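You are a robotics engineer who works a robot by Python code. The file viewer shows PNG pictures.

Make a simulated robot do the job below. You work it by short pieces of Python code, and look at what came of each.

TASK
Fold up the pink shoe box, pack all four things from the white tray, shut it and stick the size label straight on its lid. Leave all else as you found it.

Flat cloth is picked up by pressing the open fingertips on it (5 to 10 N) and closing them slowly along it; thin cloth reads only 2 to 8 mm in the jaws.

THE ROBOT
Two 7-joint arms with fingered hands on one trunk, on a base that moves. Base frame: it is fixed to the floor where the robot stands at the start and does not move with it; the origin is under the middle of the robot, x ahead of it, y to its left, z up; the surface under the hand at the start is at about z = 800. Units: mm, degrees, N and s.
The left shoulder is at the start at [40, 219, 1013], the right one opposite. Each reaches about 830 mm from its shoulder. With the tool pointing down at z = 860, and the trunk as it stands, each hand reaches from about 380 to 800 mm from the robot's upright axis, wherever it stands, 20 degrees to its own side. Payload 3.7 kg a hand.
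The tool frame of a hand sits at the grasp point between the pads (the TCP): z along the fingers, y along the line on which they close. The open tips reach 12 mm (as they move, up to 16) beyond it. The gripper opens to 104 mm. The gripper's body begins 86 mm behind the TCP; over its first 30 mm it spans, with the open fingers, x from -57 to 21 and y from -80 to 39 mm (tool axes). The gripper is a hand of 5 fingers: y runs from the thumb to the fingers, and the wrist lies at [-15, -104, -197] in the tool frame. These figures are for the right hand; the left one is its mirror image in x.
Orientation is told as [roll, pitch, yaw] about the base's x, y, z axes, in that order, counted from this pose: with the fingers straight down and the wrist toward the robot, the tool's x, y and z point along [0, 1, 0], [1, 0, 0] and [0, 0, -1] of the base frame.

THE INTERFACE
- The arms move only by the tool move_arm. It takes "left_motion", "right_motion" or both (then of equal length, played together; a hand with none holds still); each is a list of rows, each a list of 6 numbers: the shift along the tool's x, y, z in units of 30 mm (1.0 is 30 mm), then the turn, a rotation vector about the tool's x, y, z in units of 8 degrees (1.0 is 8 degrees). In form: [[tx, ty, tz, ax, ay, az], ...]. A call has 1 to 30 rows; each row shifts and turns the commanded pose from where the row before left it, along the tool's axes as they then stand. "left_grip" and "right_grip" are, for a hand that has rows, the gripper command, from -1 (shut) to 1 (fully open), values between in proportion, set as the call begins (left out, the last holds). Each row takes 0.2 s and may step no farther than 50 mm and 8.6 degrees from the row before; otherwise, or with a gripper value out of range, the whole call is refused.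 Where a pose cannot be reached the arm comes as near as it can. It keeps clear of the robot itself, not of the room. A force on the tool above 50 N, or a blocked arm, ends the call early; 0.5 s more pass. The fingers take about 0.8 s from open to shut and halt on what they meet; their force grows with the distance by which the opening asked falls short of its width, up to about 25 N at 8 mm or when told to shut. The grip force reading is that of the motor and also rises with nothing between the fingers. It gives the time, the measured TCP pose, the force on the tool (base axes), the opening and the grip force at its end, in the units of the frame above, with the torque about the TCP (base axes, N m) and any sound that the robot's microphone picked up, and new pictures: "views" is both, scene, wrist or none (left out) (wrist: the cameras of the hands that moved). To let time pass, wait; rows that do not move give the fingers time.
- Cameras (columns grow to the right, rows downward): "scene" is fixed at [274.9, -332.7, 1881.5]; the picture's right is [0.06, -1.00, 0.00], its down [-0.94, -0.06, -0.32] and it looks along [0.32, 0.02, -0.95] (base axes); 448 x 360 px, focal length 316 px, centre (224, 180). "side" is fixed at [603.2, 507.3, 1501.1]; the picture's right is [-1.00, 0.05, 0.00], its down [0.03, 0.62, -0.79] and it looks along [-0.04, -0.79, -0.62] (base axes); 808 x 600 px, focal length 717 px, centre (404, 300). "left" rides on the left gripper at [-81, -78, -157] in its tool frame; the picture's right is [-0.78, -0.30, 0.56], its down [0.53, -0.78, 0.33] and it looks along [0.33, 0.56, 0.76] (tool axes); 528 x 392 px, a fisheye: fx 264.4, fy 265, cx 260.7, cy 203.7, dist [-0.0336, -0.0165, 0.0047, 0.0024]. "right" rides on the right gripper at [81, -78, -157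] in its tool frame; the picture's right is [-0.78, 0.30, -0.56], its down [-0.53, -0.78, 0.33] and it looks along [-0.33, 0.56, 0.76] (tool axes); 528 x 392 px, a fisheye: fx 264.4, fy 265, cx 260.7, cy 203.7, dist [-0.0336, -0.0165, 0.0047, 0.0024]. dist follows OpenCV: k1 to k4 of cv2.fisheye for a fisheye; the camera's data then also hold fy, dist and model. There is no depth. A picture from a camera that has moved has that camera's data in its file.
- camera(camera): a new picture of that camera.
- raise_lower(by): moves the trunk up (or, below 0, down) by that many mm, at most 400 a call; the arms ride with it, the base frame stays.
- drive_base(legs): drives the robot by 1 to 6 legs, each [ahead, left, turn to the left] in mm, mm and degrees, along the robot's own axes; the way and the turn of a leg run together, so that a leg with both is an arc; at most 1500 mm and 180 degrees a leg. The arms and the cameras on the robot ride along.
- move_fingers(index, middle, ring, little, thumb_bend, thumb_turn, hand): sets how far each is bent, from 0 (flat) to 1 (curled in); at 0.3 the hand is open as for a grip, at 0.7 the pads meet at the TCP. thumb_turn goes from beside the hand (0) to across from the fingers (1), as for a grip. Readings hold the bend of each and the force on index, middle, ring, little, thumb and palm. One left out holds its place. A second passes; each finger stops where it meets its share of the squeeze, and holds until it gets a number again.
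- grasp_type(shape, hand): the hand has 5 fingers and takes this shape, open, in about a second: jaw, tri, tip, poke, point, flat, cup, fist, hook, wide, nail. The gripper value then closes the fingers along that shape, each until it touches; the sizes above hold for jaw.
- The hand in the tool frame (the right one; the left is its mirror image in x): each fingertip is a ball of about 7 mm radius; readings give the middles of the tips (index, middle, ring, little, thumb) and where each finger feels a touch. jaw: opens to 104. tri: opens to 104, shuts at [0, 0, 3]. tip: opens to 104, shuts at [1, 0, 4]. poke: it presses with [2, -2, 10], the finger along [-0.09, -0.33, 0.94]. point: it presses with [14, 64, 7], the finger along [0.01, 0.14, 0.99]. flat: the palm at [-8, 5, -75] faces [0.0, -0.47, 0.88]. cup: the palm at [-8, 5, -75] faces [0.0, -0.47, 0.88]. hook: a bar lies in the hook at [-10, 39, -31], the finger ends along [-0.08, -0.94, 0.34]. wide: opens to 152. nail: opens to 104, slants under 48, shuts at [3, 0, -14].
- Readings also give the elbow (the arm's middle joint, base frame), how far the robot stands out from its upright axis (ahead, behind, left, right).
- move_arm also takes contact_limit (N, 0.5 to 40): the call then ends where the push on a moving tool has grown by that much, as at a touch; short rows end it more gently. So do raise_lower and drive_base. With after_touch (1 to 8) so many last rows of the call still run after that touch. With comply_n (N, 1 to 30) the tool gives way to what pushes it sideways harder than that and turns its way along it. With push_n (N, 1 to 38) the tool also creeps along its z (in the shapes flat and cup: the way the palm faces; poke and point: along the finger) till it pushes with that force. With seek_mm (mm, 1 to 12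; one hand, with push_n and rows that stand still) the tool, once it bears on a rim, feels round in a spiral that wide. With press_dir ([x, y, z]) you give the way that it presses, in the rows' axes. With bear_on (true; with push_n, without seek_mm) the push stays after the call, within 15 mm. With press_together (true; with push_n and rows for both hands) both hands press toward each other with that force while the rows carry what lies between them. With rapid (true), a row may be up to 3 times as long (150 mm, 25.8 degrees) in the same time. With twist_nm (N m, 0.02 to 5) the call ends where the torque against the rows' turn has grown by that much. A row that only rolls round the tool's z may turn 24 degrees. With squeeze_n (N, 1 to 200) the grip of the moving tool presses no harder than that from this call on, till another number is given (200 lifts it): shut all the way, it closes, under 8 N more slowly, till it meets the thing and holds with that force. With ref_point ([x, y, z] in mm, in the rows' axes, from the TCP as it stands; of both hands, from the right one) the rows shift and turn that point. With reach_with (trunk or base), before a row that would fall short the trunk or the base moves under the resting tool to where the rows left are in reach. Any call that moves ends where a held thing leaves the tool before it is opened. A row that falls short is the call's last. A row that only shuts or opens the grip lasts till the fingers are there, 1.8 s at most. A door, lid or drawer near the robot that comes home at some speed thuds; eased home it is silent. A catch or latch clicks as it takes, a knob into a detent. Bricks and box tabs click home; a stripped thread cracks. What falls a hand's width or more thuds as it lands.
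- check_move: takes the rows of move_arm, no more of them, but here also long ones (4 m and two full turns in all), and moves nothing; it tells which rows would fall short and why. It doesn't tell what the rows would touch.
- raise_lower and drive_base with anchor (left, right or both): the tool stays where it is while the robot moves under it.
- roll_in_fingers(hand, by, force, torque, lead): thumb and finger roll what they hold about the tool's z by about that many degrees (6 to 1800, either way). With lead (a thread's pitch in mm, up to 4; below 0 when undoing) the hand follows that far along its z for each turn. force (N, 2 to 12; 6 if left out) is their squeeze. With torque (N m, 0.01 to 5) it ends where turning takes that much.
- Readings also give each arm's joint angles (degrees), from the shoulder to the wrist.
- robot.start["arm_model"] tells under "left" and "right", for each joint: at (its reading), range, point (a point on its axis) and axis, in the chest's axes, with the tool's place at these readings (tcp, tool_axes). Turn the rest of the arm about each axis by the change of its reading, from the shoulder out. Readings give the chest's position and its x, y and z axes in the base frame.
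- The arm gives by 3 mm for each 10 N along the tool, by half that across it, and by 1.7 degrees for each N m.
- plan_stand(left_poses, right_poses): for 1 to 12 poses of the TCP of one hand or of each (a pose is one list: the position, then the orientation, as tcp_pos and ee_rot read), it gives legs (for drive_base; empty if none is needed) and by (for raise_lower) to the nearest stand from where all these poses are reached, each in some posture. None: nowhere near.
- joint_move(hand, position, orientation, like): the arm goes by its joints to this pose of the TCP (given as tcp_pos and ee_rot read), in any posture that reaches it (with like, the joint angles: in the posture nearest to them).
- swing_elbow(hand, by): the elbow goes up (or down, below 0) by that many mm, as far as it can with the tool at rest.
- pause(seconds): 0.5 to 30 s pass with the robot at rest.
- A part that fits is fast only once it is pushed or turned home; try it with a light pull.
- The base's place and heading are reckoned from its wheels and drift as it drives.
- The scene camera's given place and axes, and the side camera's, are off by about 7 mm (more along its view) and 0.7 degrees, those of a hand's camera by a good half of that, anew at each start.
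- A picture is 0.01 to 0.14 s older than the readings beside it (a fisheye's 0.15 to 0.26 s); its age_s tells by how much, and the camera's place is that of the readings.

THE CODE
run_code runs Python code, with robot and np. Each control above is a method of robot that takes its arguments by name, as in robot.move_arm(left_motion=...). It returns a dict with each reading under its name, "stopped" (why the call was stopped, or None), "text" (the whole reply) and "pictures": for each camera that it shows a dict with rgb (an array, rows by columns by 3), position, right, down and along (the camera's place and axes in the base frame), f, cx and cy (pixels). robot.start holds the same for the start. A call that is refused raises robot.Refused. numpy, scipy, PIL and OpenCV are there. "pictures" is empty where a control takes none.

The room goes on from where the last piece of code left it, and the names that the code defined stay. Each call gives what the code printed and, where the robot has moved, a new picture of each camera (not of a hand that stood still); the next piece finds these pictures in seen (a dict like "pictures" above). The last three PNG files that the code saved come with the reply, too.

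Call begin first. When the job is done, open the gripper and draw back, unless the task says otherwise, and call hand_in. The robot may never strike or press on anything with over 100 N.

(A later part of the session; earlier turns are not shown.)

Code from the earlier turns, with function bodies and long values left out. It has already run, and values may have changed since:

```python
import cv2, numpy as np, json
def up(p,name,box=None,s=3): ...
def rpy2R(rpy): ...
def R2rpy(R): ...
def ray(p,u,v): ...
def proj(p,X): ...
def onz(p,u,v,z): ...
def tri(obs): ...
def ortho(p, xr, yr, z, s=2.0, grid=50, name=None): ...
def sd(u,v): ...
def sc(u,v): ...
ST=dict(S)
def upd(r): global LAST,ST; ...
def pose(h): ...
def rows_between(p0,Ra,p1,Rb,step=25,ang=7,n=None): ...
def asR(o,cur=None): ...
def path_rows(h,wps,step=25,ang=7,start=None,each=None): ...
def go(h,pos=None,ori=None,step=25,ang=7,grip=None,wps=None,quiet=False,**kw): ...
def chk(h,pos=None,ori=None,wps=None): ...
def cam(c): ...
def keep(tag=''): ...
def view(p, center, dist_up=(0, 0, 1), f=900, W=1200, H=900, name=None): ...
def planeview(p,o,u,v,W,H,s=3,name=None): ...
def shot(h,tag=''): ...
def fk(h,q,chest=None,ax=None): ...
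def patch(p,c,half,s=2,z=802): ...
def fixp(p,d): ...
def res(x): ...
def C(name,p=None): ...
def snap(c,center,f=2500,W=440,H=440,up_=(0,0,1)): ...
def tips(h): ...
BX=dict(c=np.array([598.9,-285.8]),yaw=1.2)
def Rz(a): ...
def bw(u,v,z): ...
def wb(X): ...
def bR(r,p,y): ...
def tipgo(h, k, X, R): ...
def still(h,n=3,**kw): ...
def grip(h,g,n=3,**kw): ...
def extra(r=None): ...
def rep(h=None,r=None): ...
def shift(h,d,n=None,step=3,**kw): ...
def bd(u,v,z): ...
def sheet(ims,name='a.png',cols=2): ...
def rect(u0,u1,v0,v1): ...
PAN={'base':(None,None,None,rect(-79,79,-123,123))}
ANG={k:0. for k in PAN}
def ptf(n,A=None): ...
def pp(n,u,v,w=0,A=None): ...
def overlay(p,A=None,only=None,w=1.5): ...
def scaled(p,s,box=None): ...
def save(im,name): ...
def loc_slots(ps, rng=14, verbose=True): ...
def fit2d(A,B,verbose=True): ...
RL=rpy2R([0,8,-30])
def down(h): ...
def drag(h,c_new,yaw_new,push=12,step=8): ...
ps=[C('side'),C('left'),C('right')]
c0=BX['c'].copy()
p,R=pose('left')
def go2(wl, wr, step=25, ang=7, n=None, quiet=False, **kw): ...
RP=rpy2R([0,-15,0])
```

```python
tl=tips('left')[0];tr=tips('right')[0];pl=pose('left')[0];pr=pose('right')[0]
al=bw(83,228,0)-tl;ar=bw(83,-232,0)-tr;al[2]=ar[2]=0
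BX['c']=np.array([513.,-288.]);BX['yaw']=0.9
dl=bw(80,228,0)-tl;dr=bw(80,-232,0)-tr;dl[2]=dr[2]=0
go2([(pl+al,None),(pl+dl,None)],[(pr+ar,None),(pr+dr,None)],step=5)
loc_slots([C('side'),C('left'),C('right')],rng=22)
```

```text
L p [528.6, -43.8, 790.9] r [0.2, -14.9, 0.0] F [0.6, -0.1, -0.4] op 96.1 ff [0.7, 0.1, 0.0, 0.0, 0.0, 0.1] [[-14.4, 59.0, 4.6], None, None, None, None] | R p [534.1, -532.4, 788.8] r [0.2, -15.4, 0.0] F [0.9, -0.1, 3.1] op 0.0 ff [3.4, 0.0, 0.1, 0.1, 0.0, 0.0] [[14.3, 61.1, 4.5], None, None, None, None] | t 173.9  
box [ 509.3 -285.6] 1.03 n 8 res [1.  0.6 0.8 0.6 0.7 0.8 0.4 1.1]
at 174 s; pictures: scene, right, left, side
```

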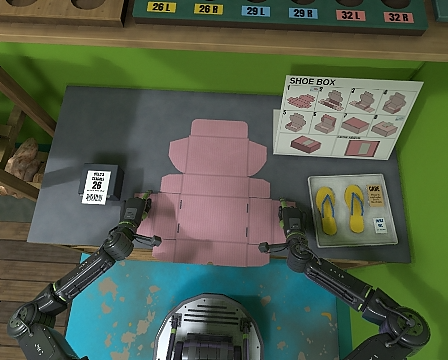

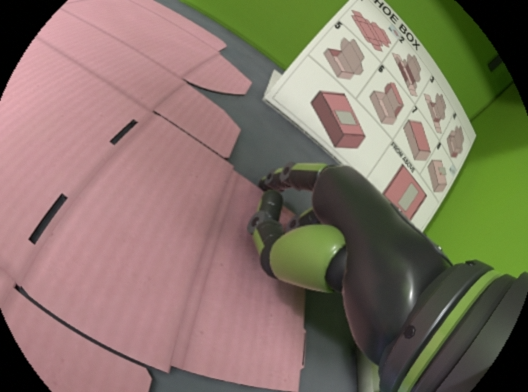

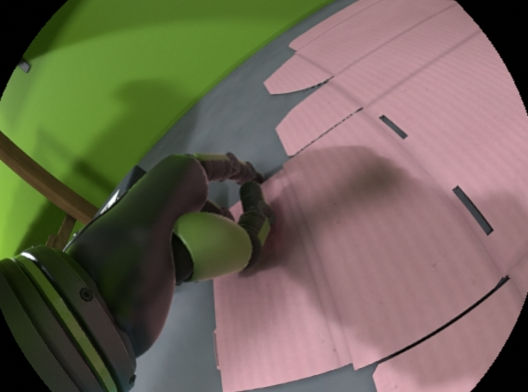

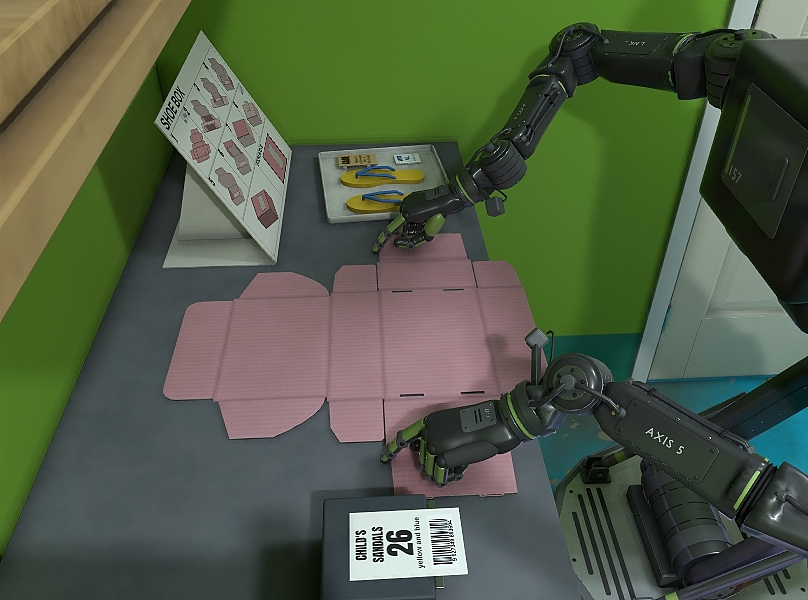

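```python
pl=pose('left')[0];pr=pose('right')[0]
go2([(pl+[8,0,3],None),(pl+[8,-20,110],None)],[(pr+[8,0,3],None),(pr+[8,0,110],None)])
upd(robot.grasp_type(shape='jaw',hand='left')); grip('left',-0.1)
upd(robot.grasp_type(shape='nail',hand='right')); grip('right',-0.15)
upd(robot.move_fingers(index=0.92,hand='right'))
RL=bR(0,0,-75)
go('left',wps=[(bw(15,75,900),RL),(bw(15,75,826),RL)])
go('left',bw(15,75,808),RL,step=3,contact_limit=3)
still('left',6,push_n=16,bear_on=True); rep('left'); print(wb(tips('left')))
print(ST['right_fingertips'])
def arcpt(n,r,s,th,off,A=None):
    # point at distance r from panel n's crease, s along the crease, panel turned to th, off mm from its mid-plane (+ inside)
    par,o,ax,poly=PAN[n]; A=dict(A or ANG);A[n]=th
    out=np.array([-ax[1],ax[0]],float)
    along=np.abs(np.array(ax,float))
    q=np.array(o,float)+out*r+along*s
    return pp(n,q[0],q[1],off,A)
print(wb(arcpt('F',66,-50,0,-10)),wb(arcpt('F',66,-50,90,-10)),wb(arcpt('OR',66,10,90,-10)),wb(arcpt('B',66,10,90,-10)))
R=bR(0,-10,0)
W=[(tipgo('right',4,bw(-185,-50,900),R),R),(tipgo('right',4,bw(-185,-50,788),R),R),(tipgo('right',4,bw(-148,-50,788),R),R)]+[(tipgo('right',4,arcpt('F',68,-50,t,-10),R),R) for t in range(15,121,15)]
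chk('right',wps=W)
```

```text
L p [535.2, -63.4, 900.3] r [0.3, -14.9, -0.1] F [0.2, -0.3, -0.2] op 0.0 ff [0.1, 0.1, 0.0, 0.1, 0.1, 0.0]  | R p [542.0, -531.4, 899.0] r [0.1, -15.0, 0.2] F [0.2, -0.3, -0.1] op 0.0 ff [0.0, 0.1, 0.0, 0.1, 0.1, 0.0]  | t 176.2  
L p [521.7, -210.5, 825.6] r [0.0, -0.2, -74.3] F [0.4, 0.1, 0.2] op 47.3 ff [0.1, 0.1, 0.0, 0.0, 0.0, 0.0]  | t 186.7  
L p [524.2, -211.2, 813.8] r [0.0, 0.1, -74.1] F [-0.1, 0.3, 0.8] op 47.8 ff [0.4, 0.0, 0.0, 0.0, 0.1, 0.0] [[-10.4, 31.6, 12.2], None, None, None, None] | t 188.3 STOP stopped in row 6 (left hand): the force on the tool changed by as much as was asked; the c 
L p [524.3, -212.3, 815.4] r [0.2, -0.5, -74.1] F [0.1, 1.8, 17.4] op 46.4 ff [2.1, 2.5, 0.0, 0.0, 13.2, 0.0] [[-9.7, 30.6, 11.9], [6.8, 29.3, 12.2], None, None, [-3.6, -37.3, 12.1]] | t 189.6  
[[ 18.3  43.6 811.5]
 [ 35.1  45.9 811.8]
 [ 50.3  50.1 815.7]
 [ 66.7  51.6 827.2]
 [  7.3 104.9 811.9]]
[[4.9, -14.6, -43.4], [-9.1, -3.8, -47.4], [-24.0, -7.2, -56.2], [-35.6, -8.0, -62.2], [1.3, -29.8, -15.0]]
[-145.   -50.   791.5] [-89.  -50.  867.5] [  10.  -133.   867.5] [ 89.   10.  867.5]
every row is in reach
right fingertips at the last pose, as now bent (base frame): [[467.0, -331.0, 895.0], [478.0, -345.0, 901.0], [474.0, -361.0, 909.0], [472.0, -372.0, 915.0], [458.0, -336.0, 865.0]]
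at 190 s; pictures: scene, right, left, side
```

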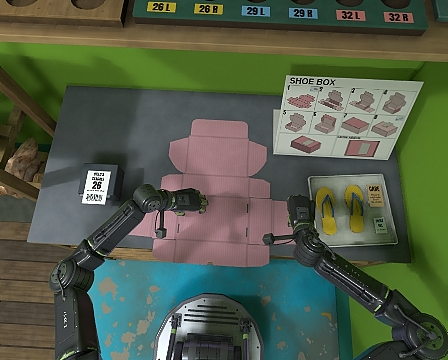

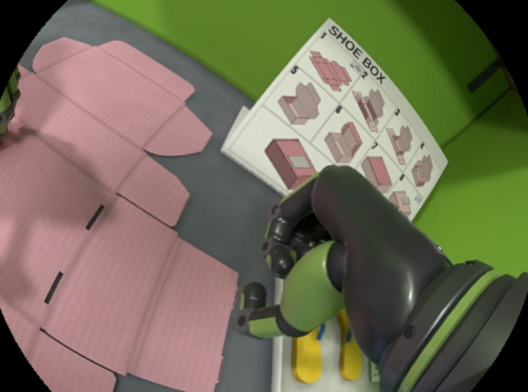

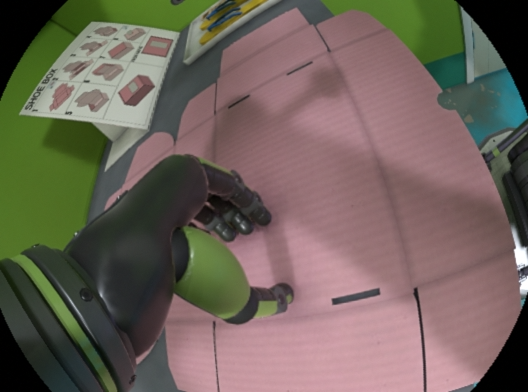

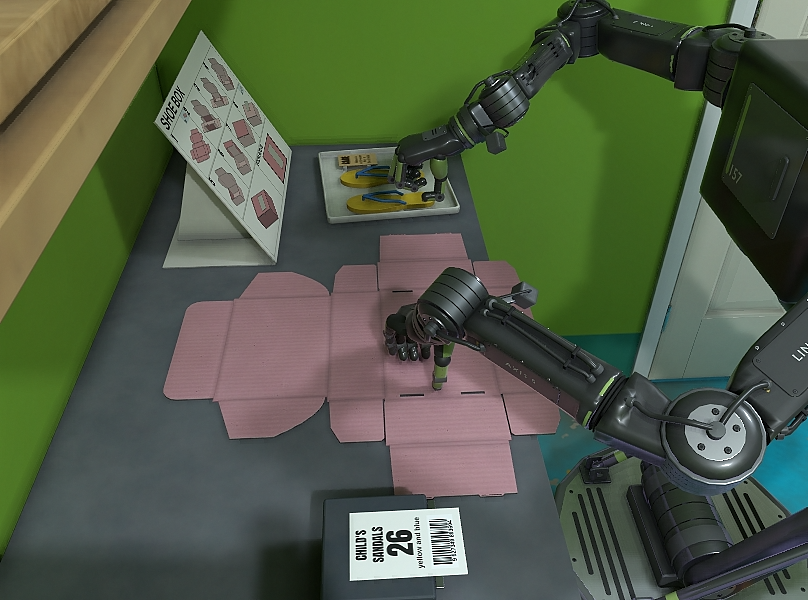

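```python
R=bR(0,-10,0)
go('right',wps=[(tipgo('right',4,bw(-185,-50,900),R),R),(tipgo('right',4,bw(-185,-50,787),R),R)])
go('right',tipgo('right',4,bw(-148,-50,787),R),R,step=8,contact_limit=5)
for t in (5,15,30,45):
    go('right',tipgo('right',4,arcpt('F',68,-50,t,-10),R),R,step=5)
save(scaled(C('left'),2)['rgb'],'a.png')
```

```text
R p [358.5, -339.5, 778.0] r [0.2, -10.3, 0.9] F [0.6, -0.6, 3.9] op 16.8 ff [1.4, 2.5, 0.0, 0.0, 0.0, 0.0] [[6.7, 0.4, -23.4], [-9.6, 2.3, -23.9], None, None, None] | t 193.3  
R p [371.7, -336.5, 781.1] r [0.4, -10.5, 1.0] F [3.2, 0.9, 6.6] op 15.0 ff [7.0, 0.0, 0.1, 0.0, 0.0, 0.1] [[5.7, -2.9, -21.7], None, None, None, None] | t 194.7 STOP stopped in row 3 (right hand): the force on the tool changed by as much as was asked; the  
R p [394.7, -340.8, 784.1] r [-0.3, -9.3, 1.1] F [-1.1, 0.9, -1.8] op 17.1 ff [0.0, 0.1, 0.1, 0.1, 0.8, 0.0] [None, None, None, None, [-0.6, -36.2, -23.5]] | t 196.1  
R p [394.0, -340.1, 798.6] r [-0.2, -10.0, 0.8] F [1.7, -1.9, -2.6] op 17.8 ff [0.1, 0.0, 0.0, 0.1, 3.1, 0.0] [None, None, None, None, [0.5, -29.2, -21.0]] | t 197.4  
R p [400.2, -338.3, 817.1] r [-0.2, -10.5, 0.9] F [-0.7, -1.4, -5.0] op 18.4 ff [0.0, 0.0, 0.0, 0.1, 5.0, 0.1] [None, None, None, None, [1.9, -28.0, -18.1]] | t 198.7  
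R p [409.1, -337.3, 833.7] r [0.3, -10.1, 1.3] F [-1.7, -1.7, -5.1] op 18.6 ff [0.0, 0.0, 0.0, 0.0, 4.6, 0.0] [None, None, None, None, [0.7, -27.7, -16.7]] | t 200.0
at 200 s; pictures: scene, right, side, a.png
```

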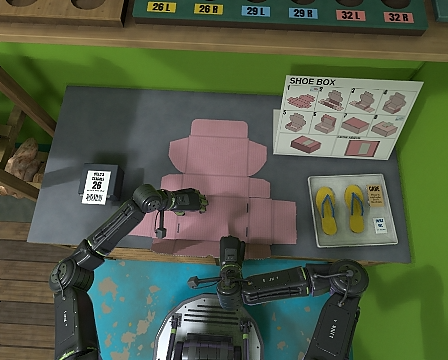

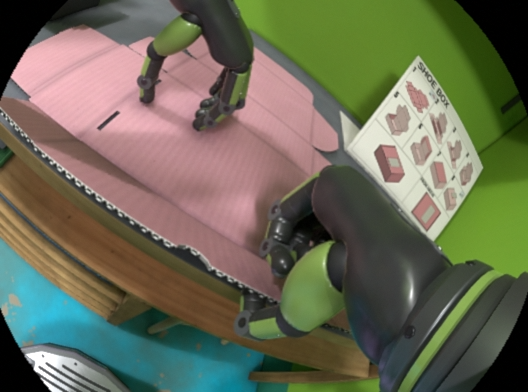

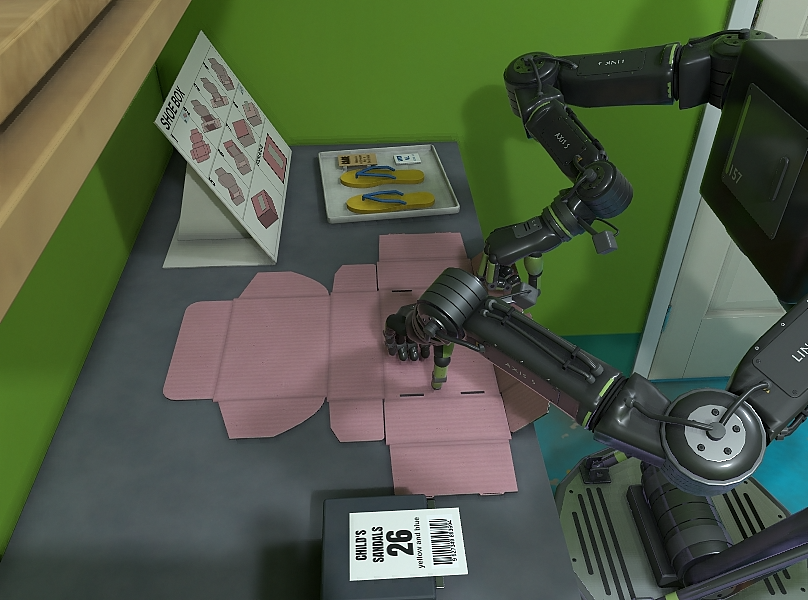

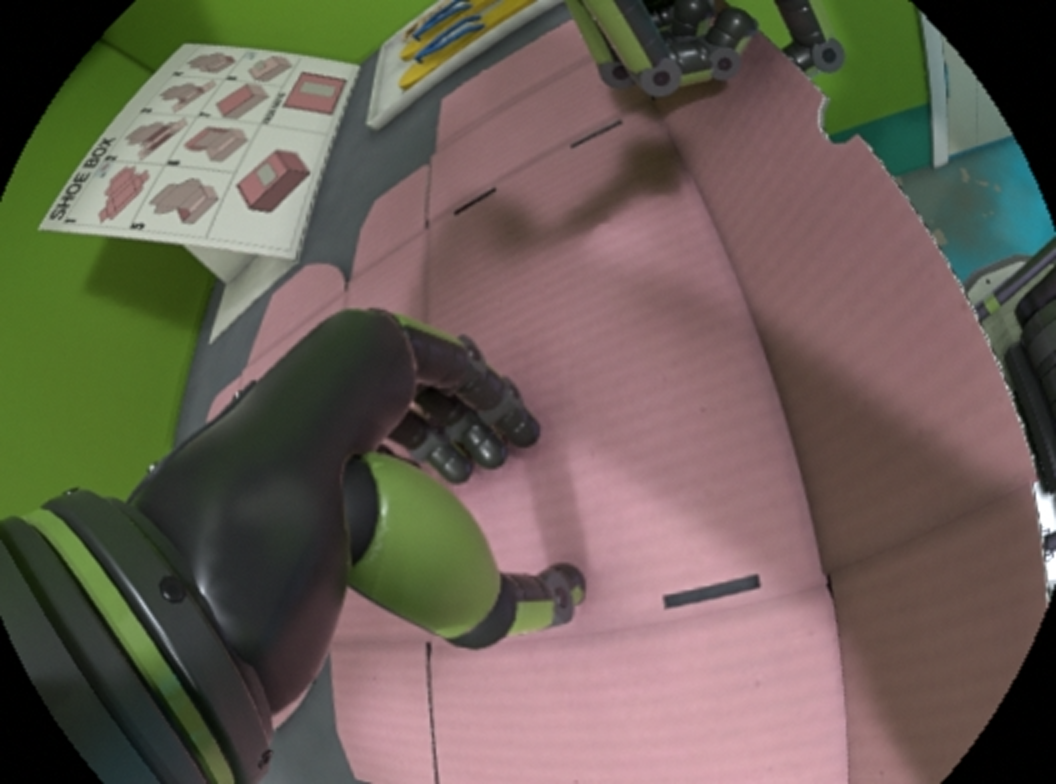

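```python
still('left',4,push_n=22,bear_on=True)
for t in (60,75,90,100):
    go('right',tipgo('right',4,arcpt('F',68,-50,t,-10),R),R,step=5)
for t in (90,80,70,60,50):
    go('right',tipgo('right',4,arcpt('F',68,-50,t,-10),R),R,step=5)
    if ST['right_finger forces'][4]<0.25: break
ps=[C('side'),C('left'),C('right')]
loc_slots(ps[:2]); print(t)
ANG['F']=t+3
save(overlay(scaled(ps[1],2.5),only=['F','FeL','FeR','base']),'a.png')
```

```text
R p [421.0, -339.0, 848.1] r [-0.2, -10.1, 1.0] F [-2.1, -0.3, -4.0] op 18.8 ff [0.0, 0.1, 0.0, 0.0, 4.2, 0.0] [None, None, None, None, [0.5, -26.1, -16.3]] | t 202.1  
R p [436.1, -337.5, 855.7] r [0.3, -9.7, 1.1] F [-1.8, -1.6, -3.0] op 18.8 ff [0.1, 0.0, 0.0, 0.0, 3.9, 0.0] [None, None, None, None, [1.7, -25.9, -15.0]] | t 203.2  
R p [452.1, -336.8, 862.8] r [-0.1, -10.0, 1.0] F [-3.9, -0.7, -2.3] op 18.3 ff [0.0, 0.0, 0.0, 0.1, 3.5, 0.0] [None, None, None, None, [0.4, -25.6, -12.8]] | t 204.5  
R p [467.4, -336.7, 863.0] r [-0.1, -9.9, 0.9] F [-4.1, -1.5, -1.5] op 18.3 ff [0.1, 0.1, 0.0, 0.0, 3.5, 0.0] [None, None, None, None, [-1.0, -25.8, -7.6]] | t 205.6  
R p [454.6, -339.3, 859.9] r [-0.1, -9.9, 0.9] F [-1.8, 0.5, 0.3] op 17.3 ff [0.1, 0.0, 0.0, 0.0, 1.8, 0.0] [None, None, None, None, [1.3, -23.6, -14.0]] | t 206.8  
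R p [440.7, -336.1, 856.5] r [-0.1, -9.8, 1.3] F [-1.8, -0.9, 0.6] op 17.2 ff [0.0, 0.0, 0.0, 0.0, 1.4, 0.1] [None, None, None, None, [0.4, -22.5, -14.7]] | t 208.4  
R p [432.5, -339.0, 851.6] r [0.0, -10.5, 0.8] F [-0.2, 1.0, 0.6] op 17.4 ff [0.0, 0.0, 0.0, 0.1, 0.4, 0.0] [None, None, None, None, [1.4, -22.9, -16.2]] | t 209.5  
R p [419.5, -337.0, 843.5] r [0.1, -10.0, 1.2] F [0.3, -0.2, 0.3] op 17.3 ff [0.0, 0.0, 0.0, 0.1, 0.0, 0.0]  | t 210.6  
box [ 512.1 -287.2] 1.81 n 6 res [1.2 1.4 0.2 0.8 1.4 0.7]
60
at 211 s; pictures: scene, right, side, a.png
```

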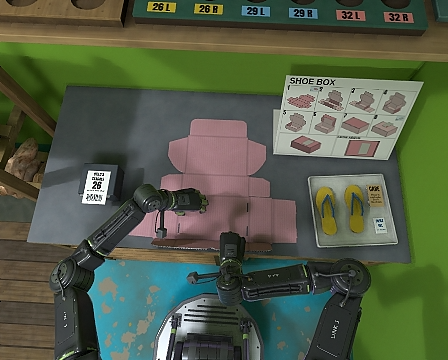

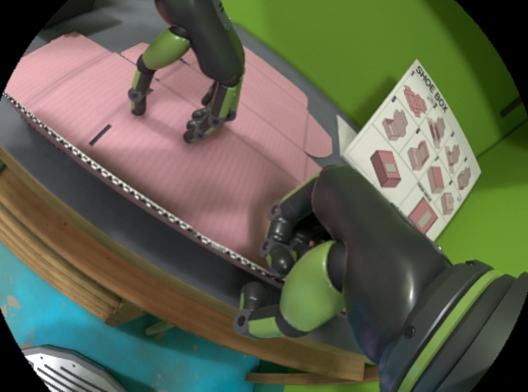

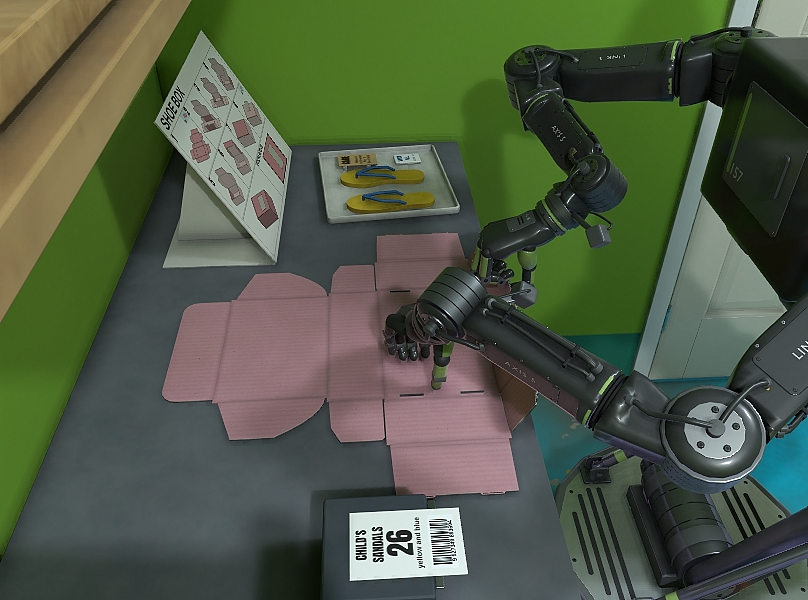

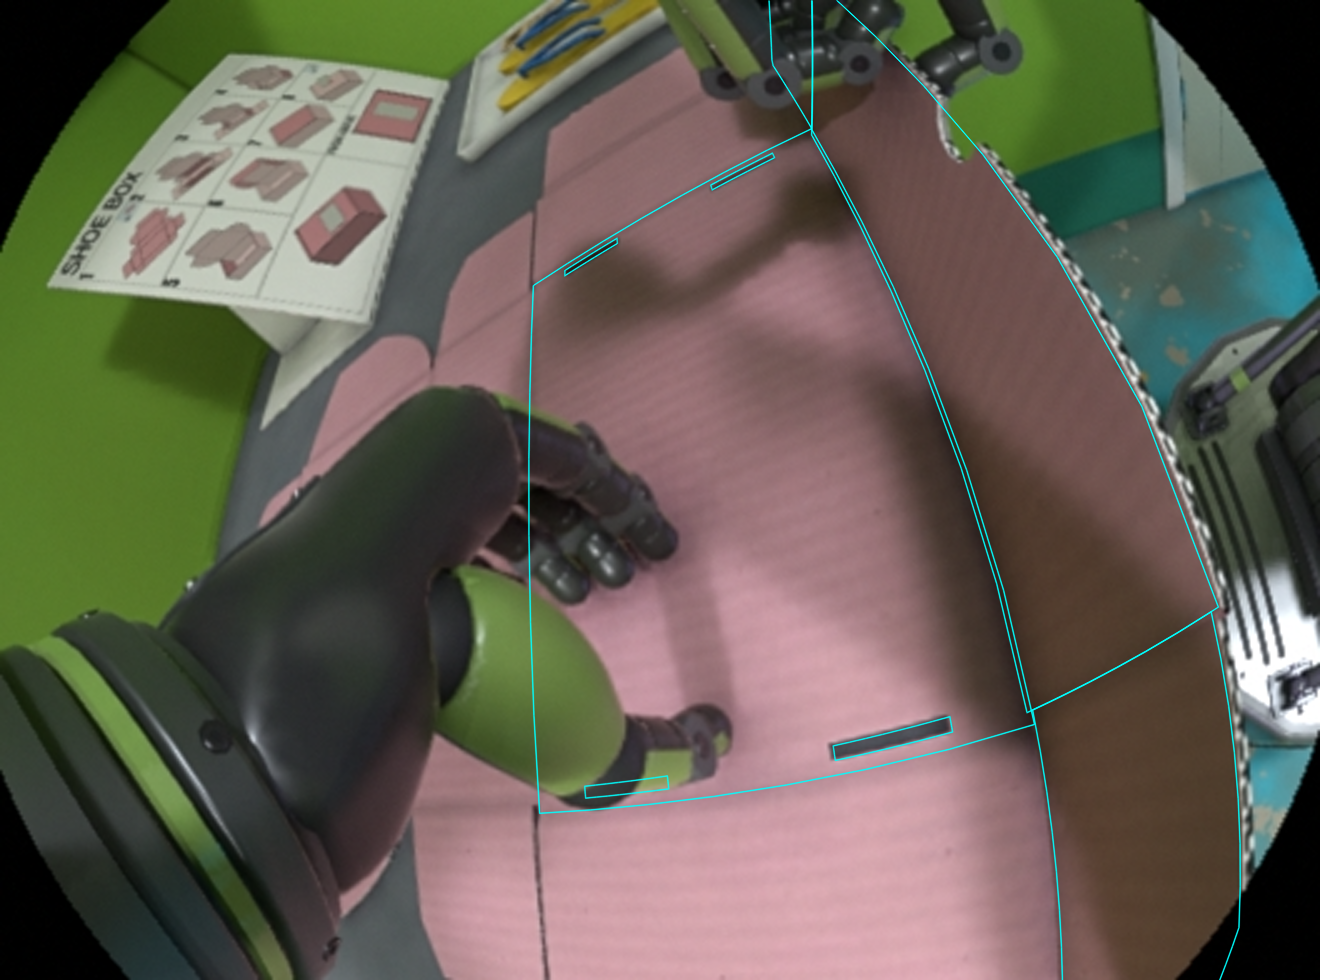

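```python
R=bR(0,-10,0)
def arc(h,k,n,r,s,ths,off,R,step=6,**kw):
    Rs=R if isinstance(R,list) else [R]*len(ths)
    return go(h,wps=[(tipgo(h,k,arcpt(n,r,s,t,off),Q),Q) for t,Q in zip(ths,Rs)],step=step,**kw)
arc('right',4,'F',68,-50,[70,80,90,100,110],-11,R)
arc('right',4,'F',68,-50,[120],-11,R)
arc('right',4,'F',68,-50,[129],-11,R)
print(wb(tips('right')[4]),wb(arcpt('F',68,-50,129,-11)))
pa=C('left');ANG['F']=128
save(overlay(scaled(pa,2),only=['F','FeL','FeR','base']),'a.png')
arc('right',4,'F',68,-50,[120,110,100,90,80,70],-11,R)
ps=[C('side'),C('left'),C('right')]
loc_slots(ps[:2]);ANG['F']=90
save(overlay(scaled(ps[1],2),only=['F','FeL','FeR','base']),'b.png')
```

```text
R p [479.7, -340.3, 862.1] r [0.0, -9.9, 1.8] F [-3.3, -0.8, -0.1] op 18.3 ff [0.1, 0.1, 0.0, 0.0, 3.3, 0.0] [None, None, None, None, [-2.0, -26.2, -6.1]] | t 214.1  
R p [492.6, -337.3, 857.2] r [0.0, -9.9, 1.8] F [-3.6, -1.8, 0.0] op 17.9 ff [0.0, 0.0, 0.0, 0.1, 4.0, 0.0] [None, None, None, None, [-2.9, -26.0, -6.0]] | t 214.9  
R p [501.3, -338.6, 851.4] r [0.0, -9.9, 1.8] F [-5.4, -1.7, 0.9] op 18.0 ff [0.0, 0.0, 0.1, 0.0, 4.4, 0.0] [None, None, None, None, [-2.3, -26.0, -5.7]] | t 215.8  
[-45.  -50.4 860.5] [-44.8 -50.  861.3]
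R p [435.1, -341.2, 852.8] r [0.0, -9.9, 1.7] F [0.5, 0.0, 0.5] op 16.9 ff [0.4, 0.0, 0.1, 0.0, 0.0, 0.0] [[6.1, -11.0, -27.9], None, None, None, None] | t 219.7  
box [ 511.2 -285.7] 1.58 n 5 res [1.4 0.8 1.3 0.7 1.4]
at 220 s; pictures: scene, right, side, a.png, b.png
```

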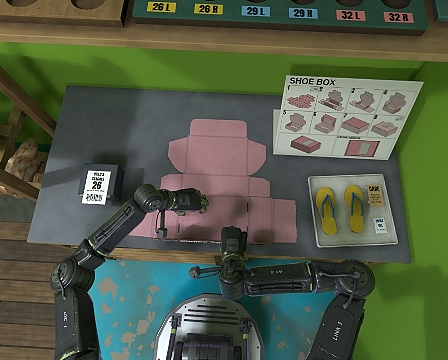

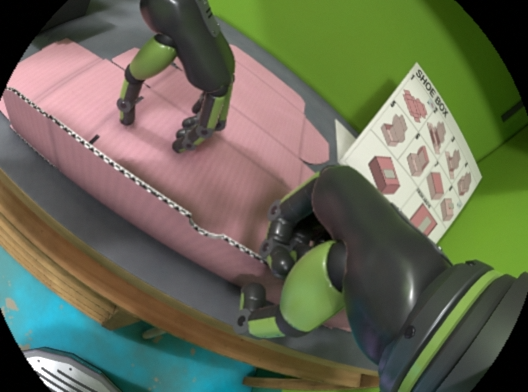

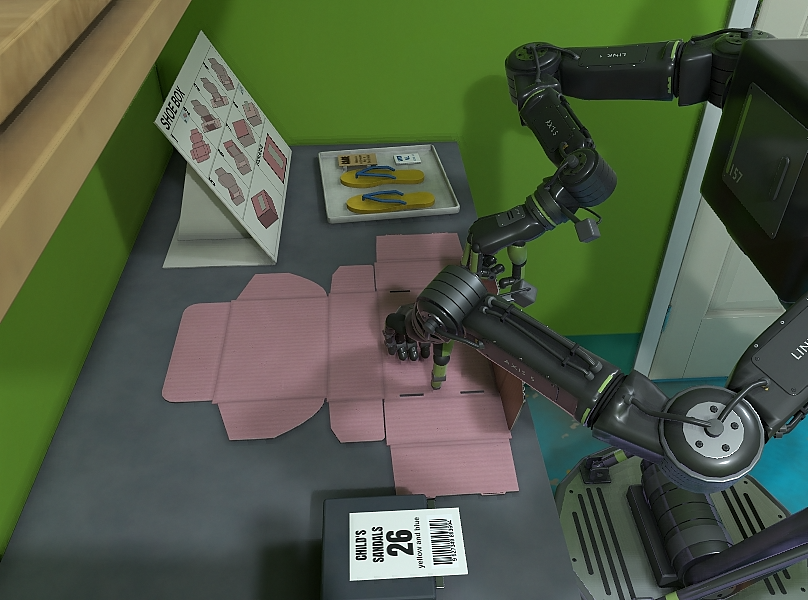

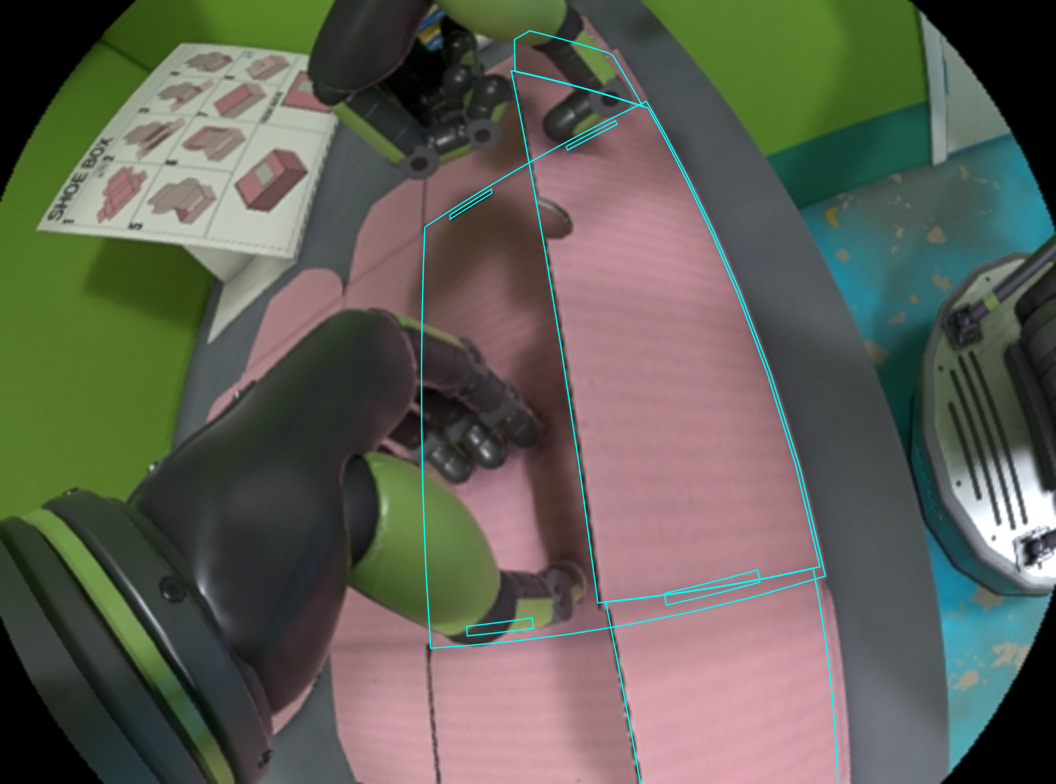

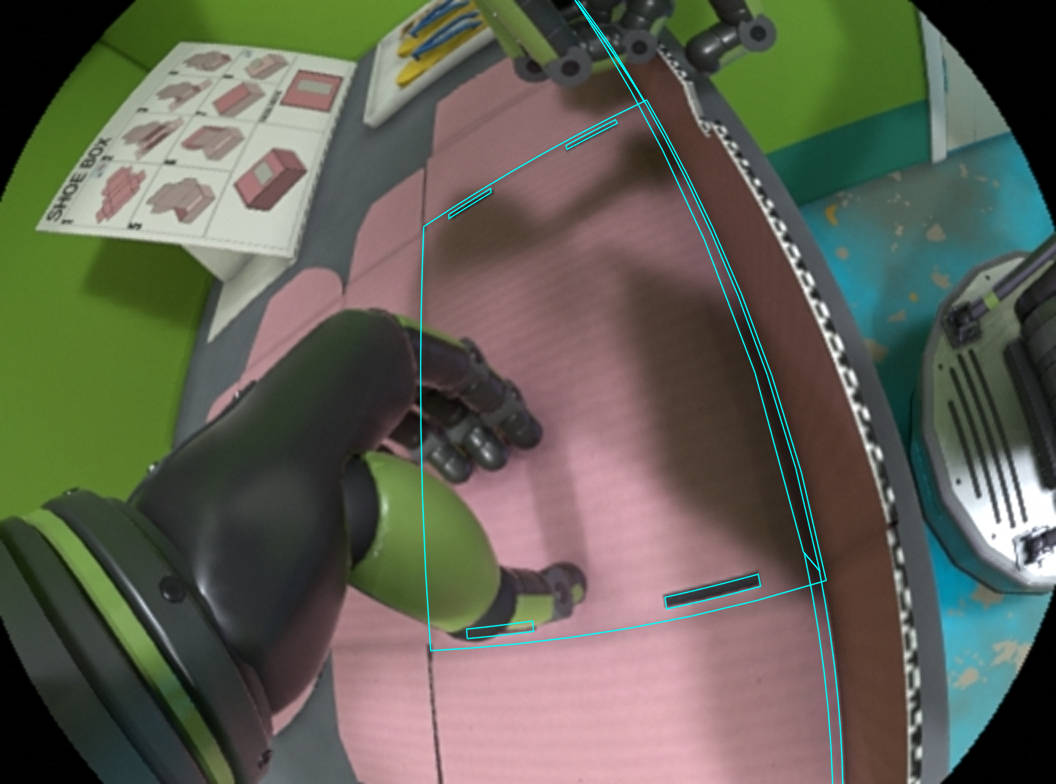

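```python
shift('right',bd(6,0,5),step=4);shift('right',bd(0,0,40),step=10); rep('right')
def fan(p,n,ths,edge,A=None,im=None,w=0):
    im=p['rgb'].copy() if im is None else im
    for t in ths:
        B=dict(A or ANG);B[n]=t
        X=np.array([pp(n,*(np.array(edge[0])+(np.array(edge[1])-np.array(edge[0]))*s),w,B) for s in np.linspace(0,1,12)])
        uv=proj(p,X);cv2.polylines(im,[np.round(uv*16).astype(np.int32)],False,(0,255,255),1,cv2.LINE_AA,4)
        cv2.putText(im,str(t),tuple(np.round(uv[-1]).astype(int)),0,0.5,(255,255,0),1)
    return im
pa=scaled(C('left'),2)
save(fan(pa,'F',range(70,111,5),[(-157,20),(-157,119)]),'a.png')
upd(robot.pause(seconds=20))
pa=scaled(C('left'),2)
save(fan(pa,'F',range(70,111,5),[(-157,20),(-157,119)]),'b.png')
```

```text
R p [438.8, -341.1, 896.9] r [-0.1, -10.0, 1.7] F [-0.1, -0.3, -0.3] op 17.6 ff [0.0, 0.0, 0.0, 0.1, 0.0, 0.1]  | t 221.8
at 242 s; pictures: scene, right, side, a.png, b.png
```

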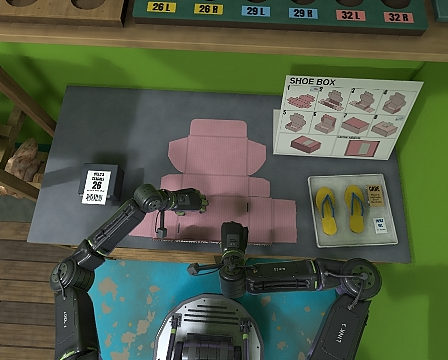

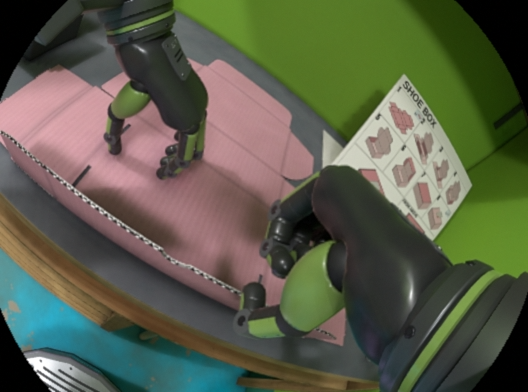

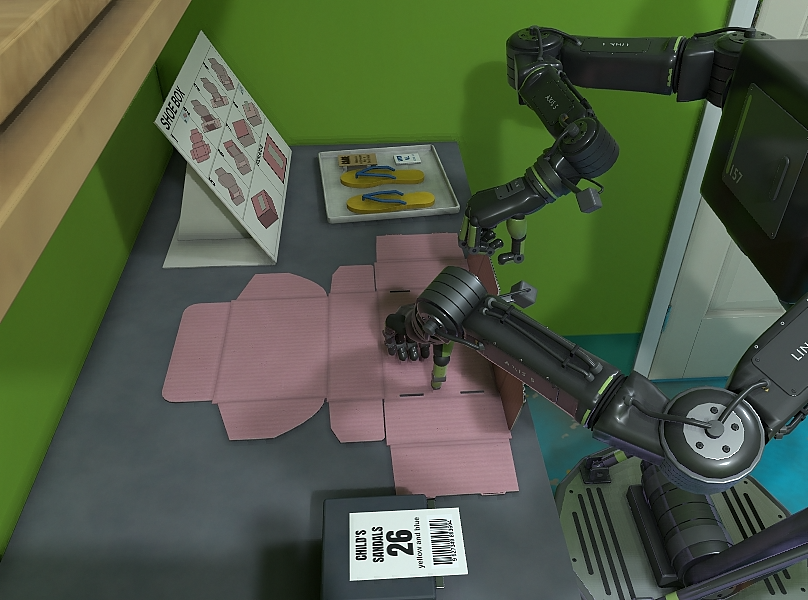

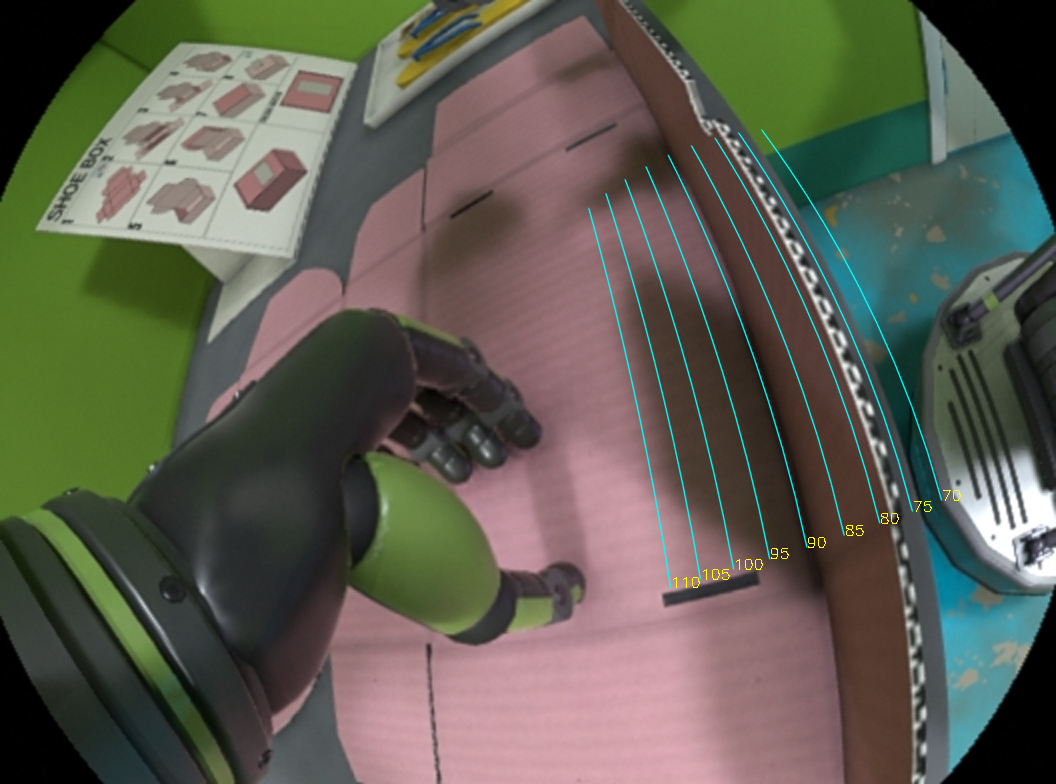

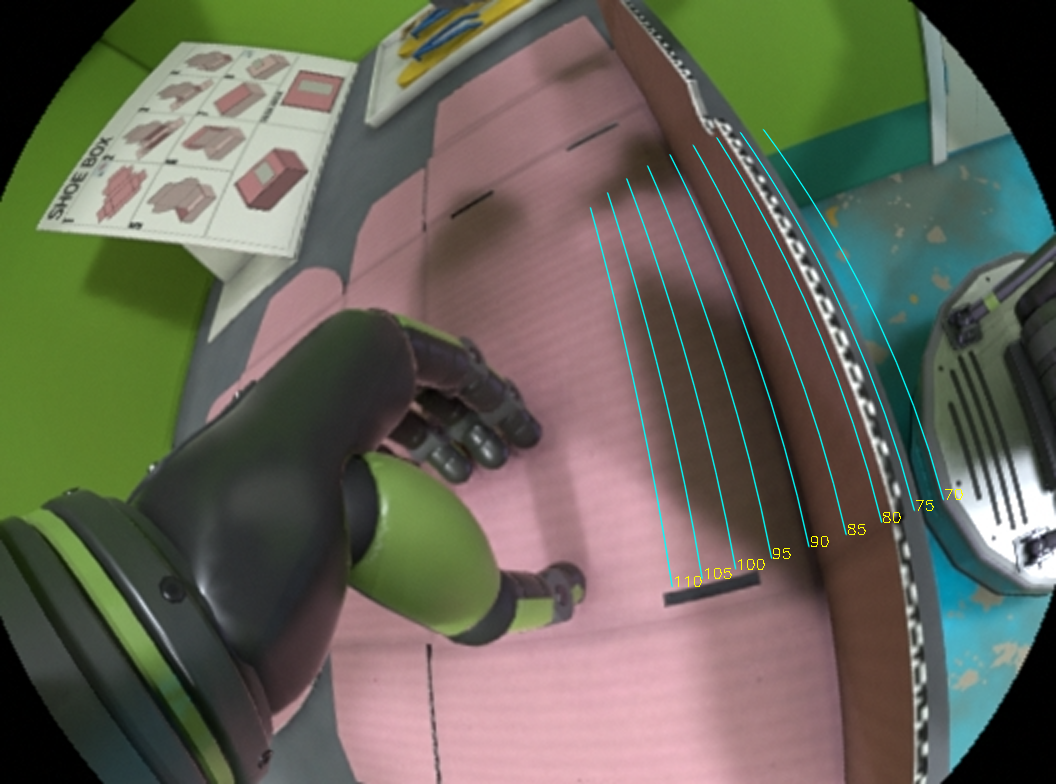

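```python
R=bR(0,-10,0)
go('right',tipgo('right',4,arcpt('F',70,-50,72,-11),R),R,step=10)
arc('right',4,'F',70,-50,[80,90],-11,R)
arc('right',4,'F',70,-50,[100],-11,R)
arc('right',4,'F',70,-50,[110],-11,R)
arc('right',4,'F',70,-50,[120,130],-11,R)
for t in (120,110,100,92):
    arc('right',4,'F',70,-50,[t],-11,R)
go('right',wps=[(tipgo('right',4,arcpt('F',76,-50,87,-11),R),R),(tipgo('right',4,arcpt('F',110,-50,80,-11),R),R)],step=8)
pa=scaled(C('left'),2)
save(fan(pa,'F',range(70,111,5),[(-157,20),(-157,119)]),'a.png')
```

```text
R p [434.2, -338.3, 856.5] r [-0.1, -10.0, 1.7] F [0.0, -0.3, -0.5] op 17.6 ff [0.0, 0.1, 0.1, 0.0, 0.1, 0.0]  | t 243.3  
R p [456.6, -339.1, 862.0] r [0.4, -10.0, 1.7] F [-0.9, -1.1, -0.4] op 17.7 ff [0.0, 0.0, 0.1, 0.0, 0.6, 0.0] [None, None, None, None, [1.4, -23.6, -13.8]] | t 244.8  
R p [464.9, -338.5, 862.5] r [0.0, -9.9, 1.3] F [-1.4, 0.3, -0.1] op 17.3 ff [0.0, 0.1, 0.0, 0.0, 1.3, 0.0] [None, None, None, None, [-1.2, -24.0, -9.3]] | t 245.7  
R p [478.1, -336.6, 862.0] r [0.0, -10.0, 1.8] F [-0.9, 0.0, -0.2] op 17.5 ff [0.0, 0.0, 0.0, 0.0, 1.3, 0.1] [None, None, None, None, [-2.6, -25.3, -6.0]] | t 246.8  
R p [502.5, -337.7, 852.6] r [0.0, -10.0, 1.3] F [-3.7, 0.0, 1.1] op 18.0 ff [0.0, 0.1, 0.0, 0.0, 4.5, 0.1] [None, None, None, None, [-2.0, -25.6, -6.1]] | t 248.3  
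R p [492.9, -337.4, 858.8] r [0.0, -10.0, 1.6] F [-2.2, -0.3, 0.7] op 17.7 ff [0.0, 0.0, 0.0, 0.0, 2.7, 0.0] [None, None, None, None, [-2.5, -24.9, -6.5]] | t 249.0  
R p [479.5, -336.5, 863.0] r [0.1, -10.0, 1.7] F [-0.5, -0.6, 1.0] op 17.0 ff [0.0, 0.0, 0.0, 0.0, 2.1, 0.0] [None, None, None, None, [-2.6, -23.7, -7.2]] | t 250.1  
R p [467.9, -336.6, 861.5] r [0.0, -10.0, 1.7] F [-0.5, 0.0, 0.9] op 17.0 ff [0.1, 0.0, 0.1, 0.0, 0.7, 0.0] [None, None, None, None, [-1.9, -23.5, -8.3]] | t 251.1  
R p [457.6, -338.8, 863.8] r [0.0, -10.0, 1.6] F [-0.3, -0.4, 0.1] op 17.0 ff [0.1, 0.0, 0.0, 0.0, 0.0, 0.0]  | t 252.0  
R p [435.6, -337.9, 897.5] r [0.0, -10.1, 1.7] F [-0.4, 0.2, -0.2] op 17.0 ff [0.0, 0.0, 0.0, 0.0, 0.0, 0.1]  | t 253.6
at 254 s; pictures: scene, right, side, a.png
```

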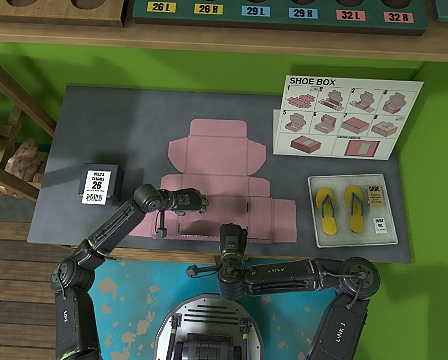

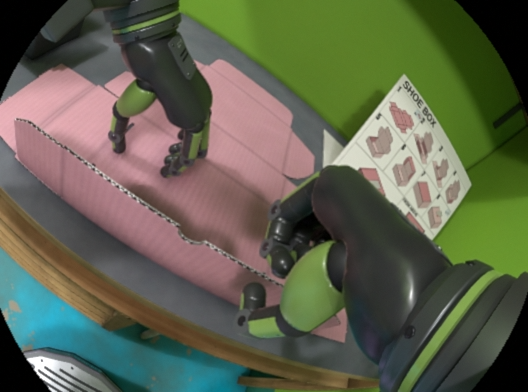

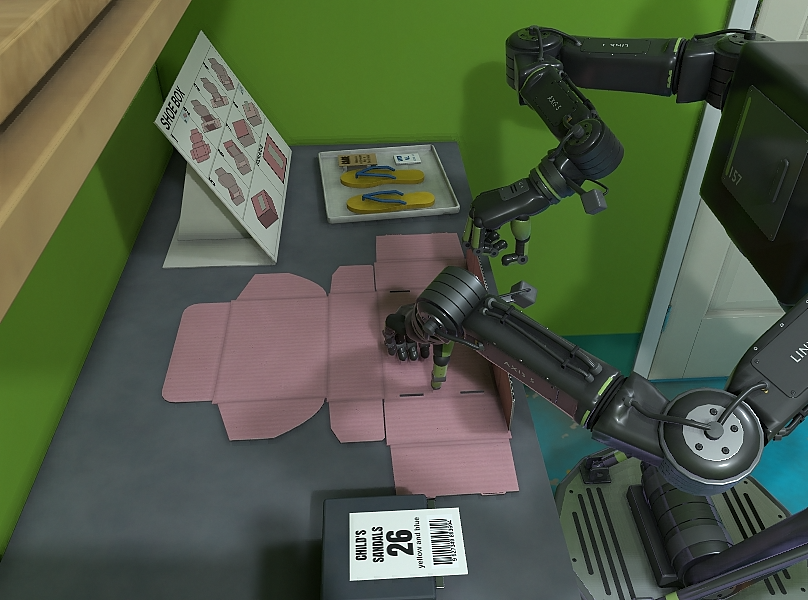

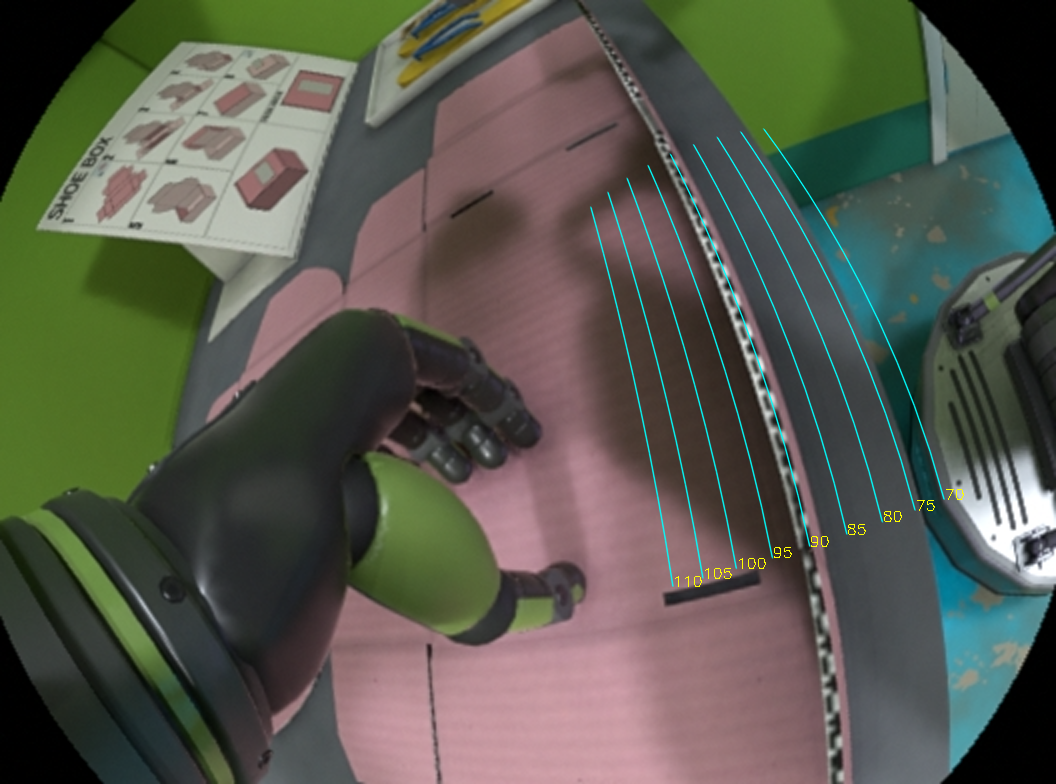

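```python
ANG['F']=90.5
go('right',[450,-480,950],rpy2R([0,0,10]))
shift('left',[0,0,110],step=15)
go('left',[540,-10,980],rpy2R([0,0,-30]))
pl=C('left');psd=C('side');psc=C('scene');pr=C('right')
loc_slots([psd,pl,pr])
for z in (100,200,300): print(z,onz(psc,211,297,z))
go('left',[540,130,980],rpy2R([0,0,0]))
pl2=C('left')
save(scaled(pl2,2.5)['rgb'],'a.png'); save(scaled(psd,3,(280,440,560,600))['rgb'],'b.png'); save(scaled(psc,5,(60,130,320,360))['rgb'],'c.png')
```

```text
R p [447.3, -480.1, 952.2] r [-0.1, -0.2, 9.6] F [0.3, -0.7, -0.1] op 17.0 ff [0.1, 0.1, 0.1, 0.0, 0.1, 0.0]  | t 255.6  
L p [540.4, -9.1, 979.7] r [-0.1, -0.2, -29.8] F [0.4, -0.1, -1.0] op 47.6 ff [0.0, 0.0, 0.0, 0.0, 0.1, 0.1]  | t 260.0  
box [ 511.9 -286.5] 1.69 n 9 res [0.9 0.5 0.8 0.6 1.4 1.6 0.9 2.3 2.2]
100 [ 236.6 -279.   100. ]
200 [ 239.  -282.1  200. ]
300 [ 241.4 -285.2  300. ]
L p [539.6, 128.0, 979.6] r [0.1, -0.1, -0.2] F [0.2, -0.2, -0.5] op 47.6 ff [0.0, 0.0, 0.0, 0.0, 0.0, 0.1]  | t 262.4
at 262 s; pictures: scene, right, left, side, a.png, b.png, c.png
```

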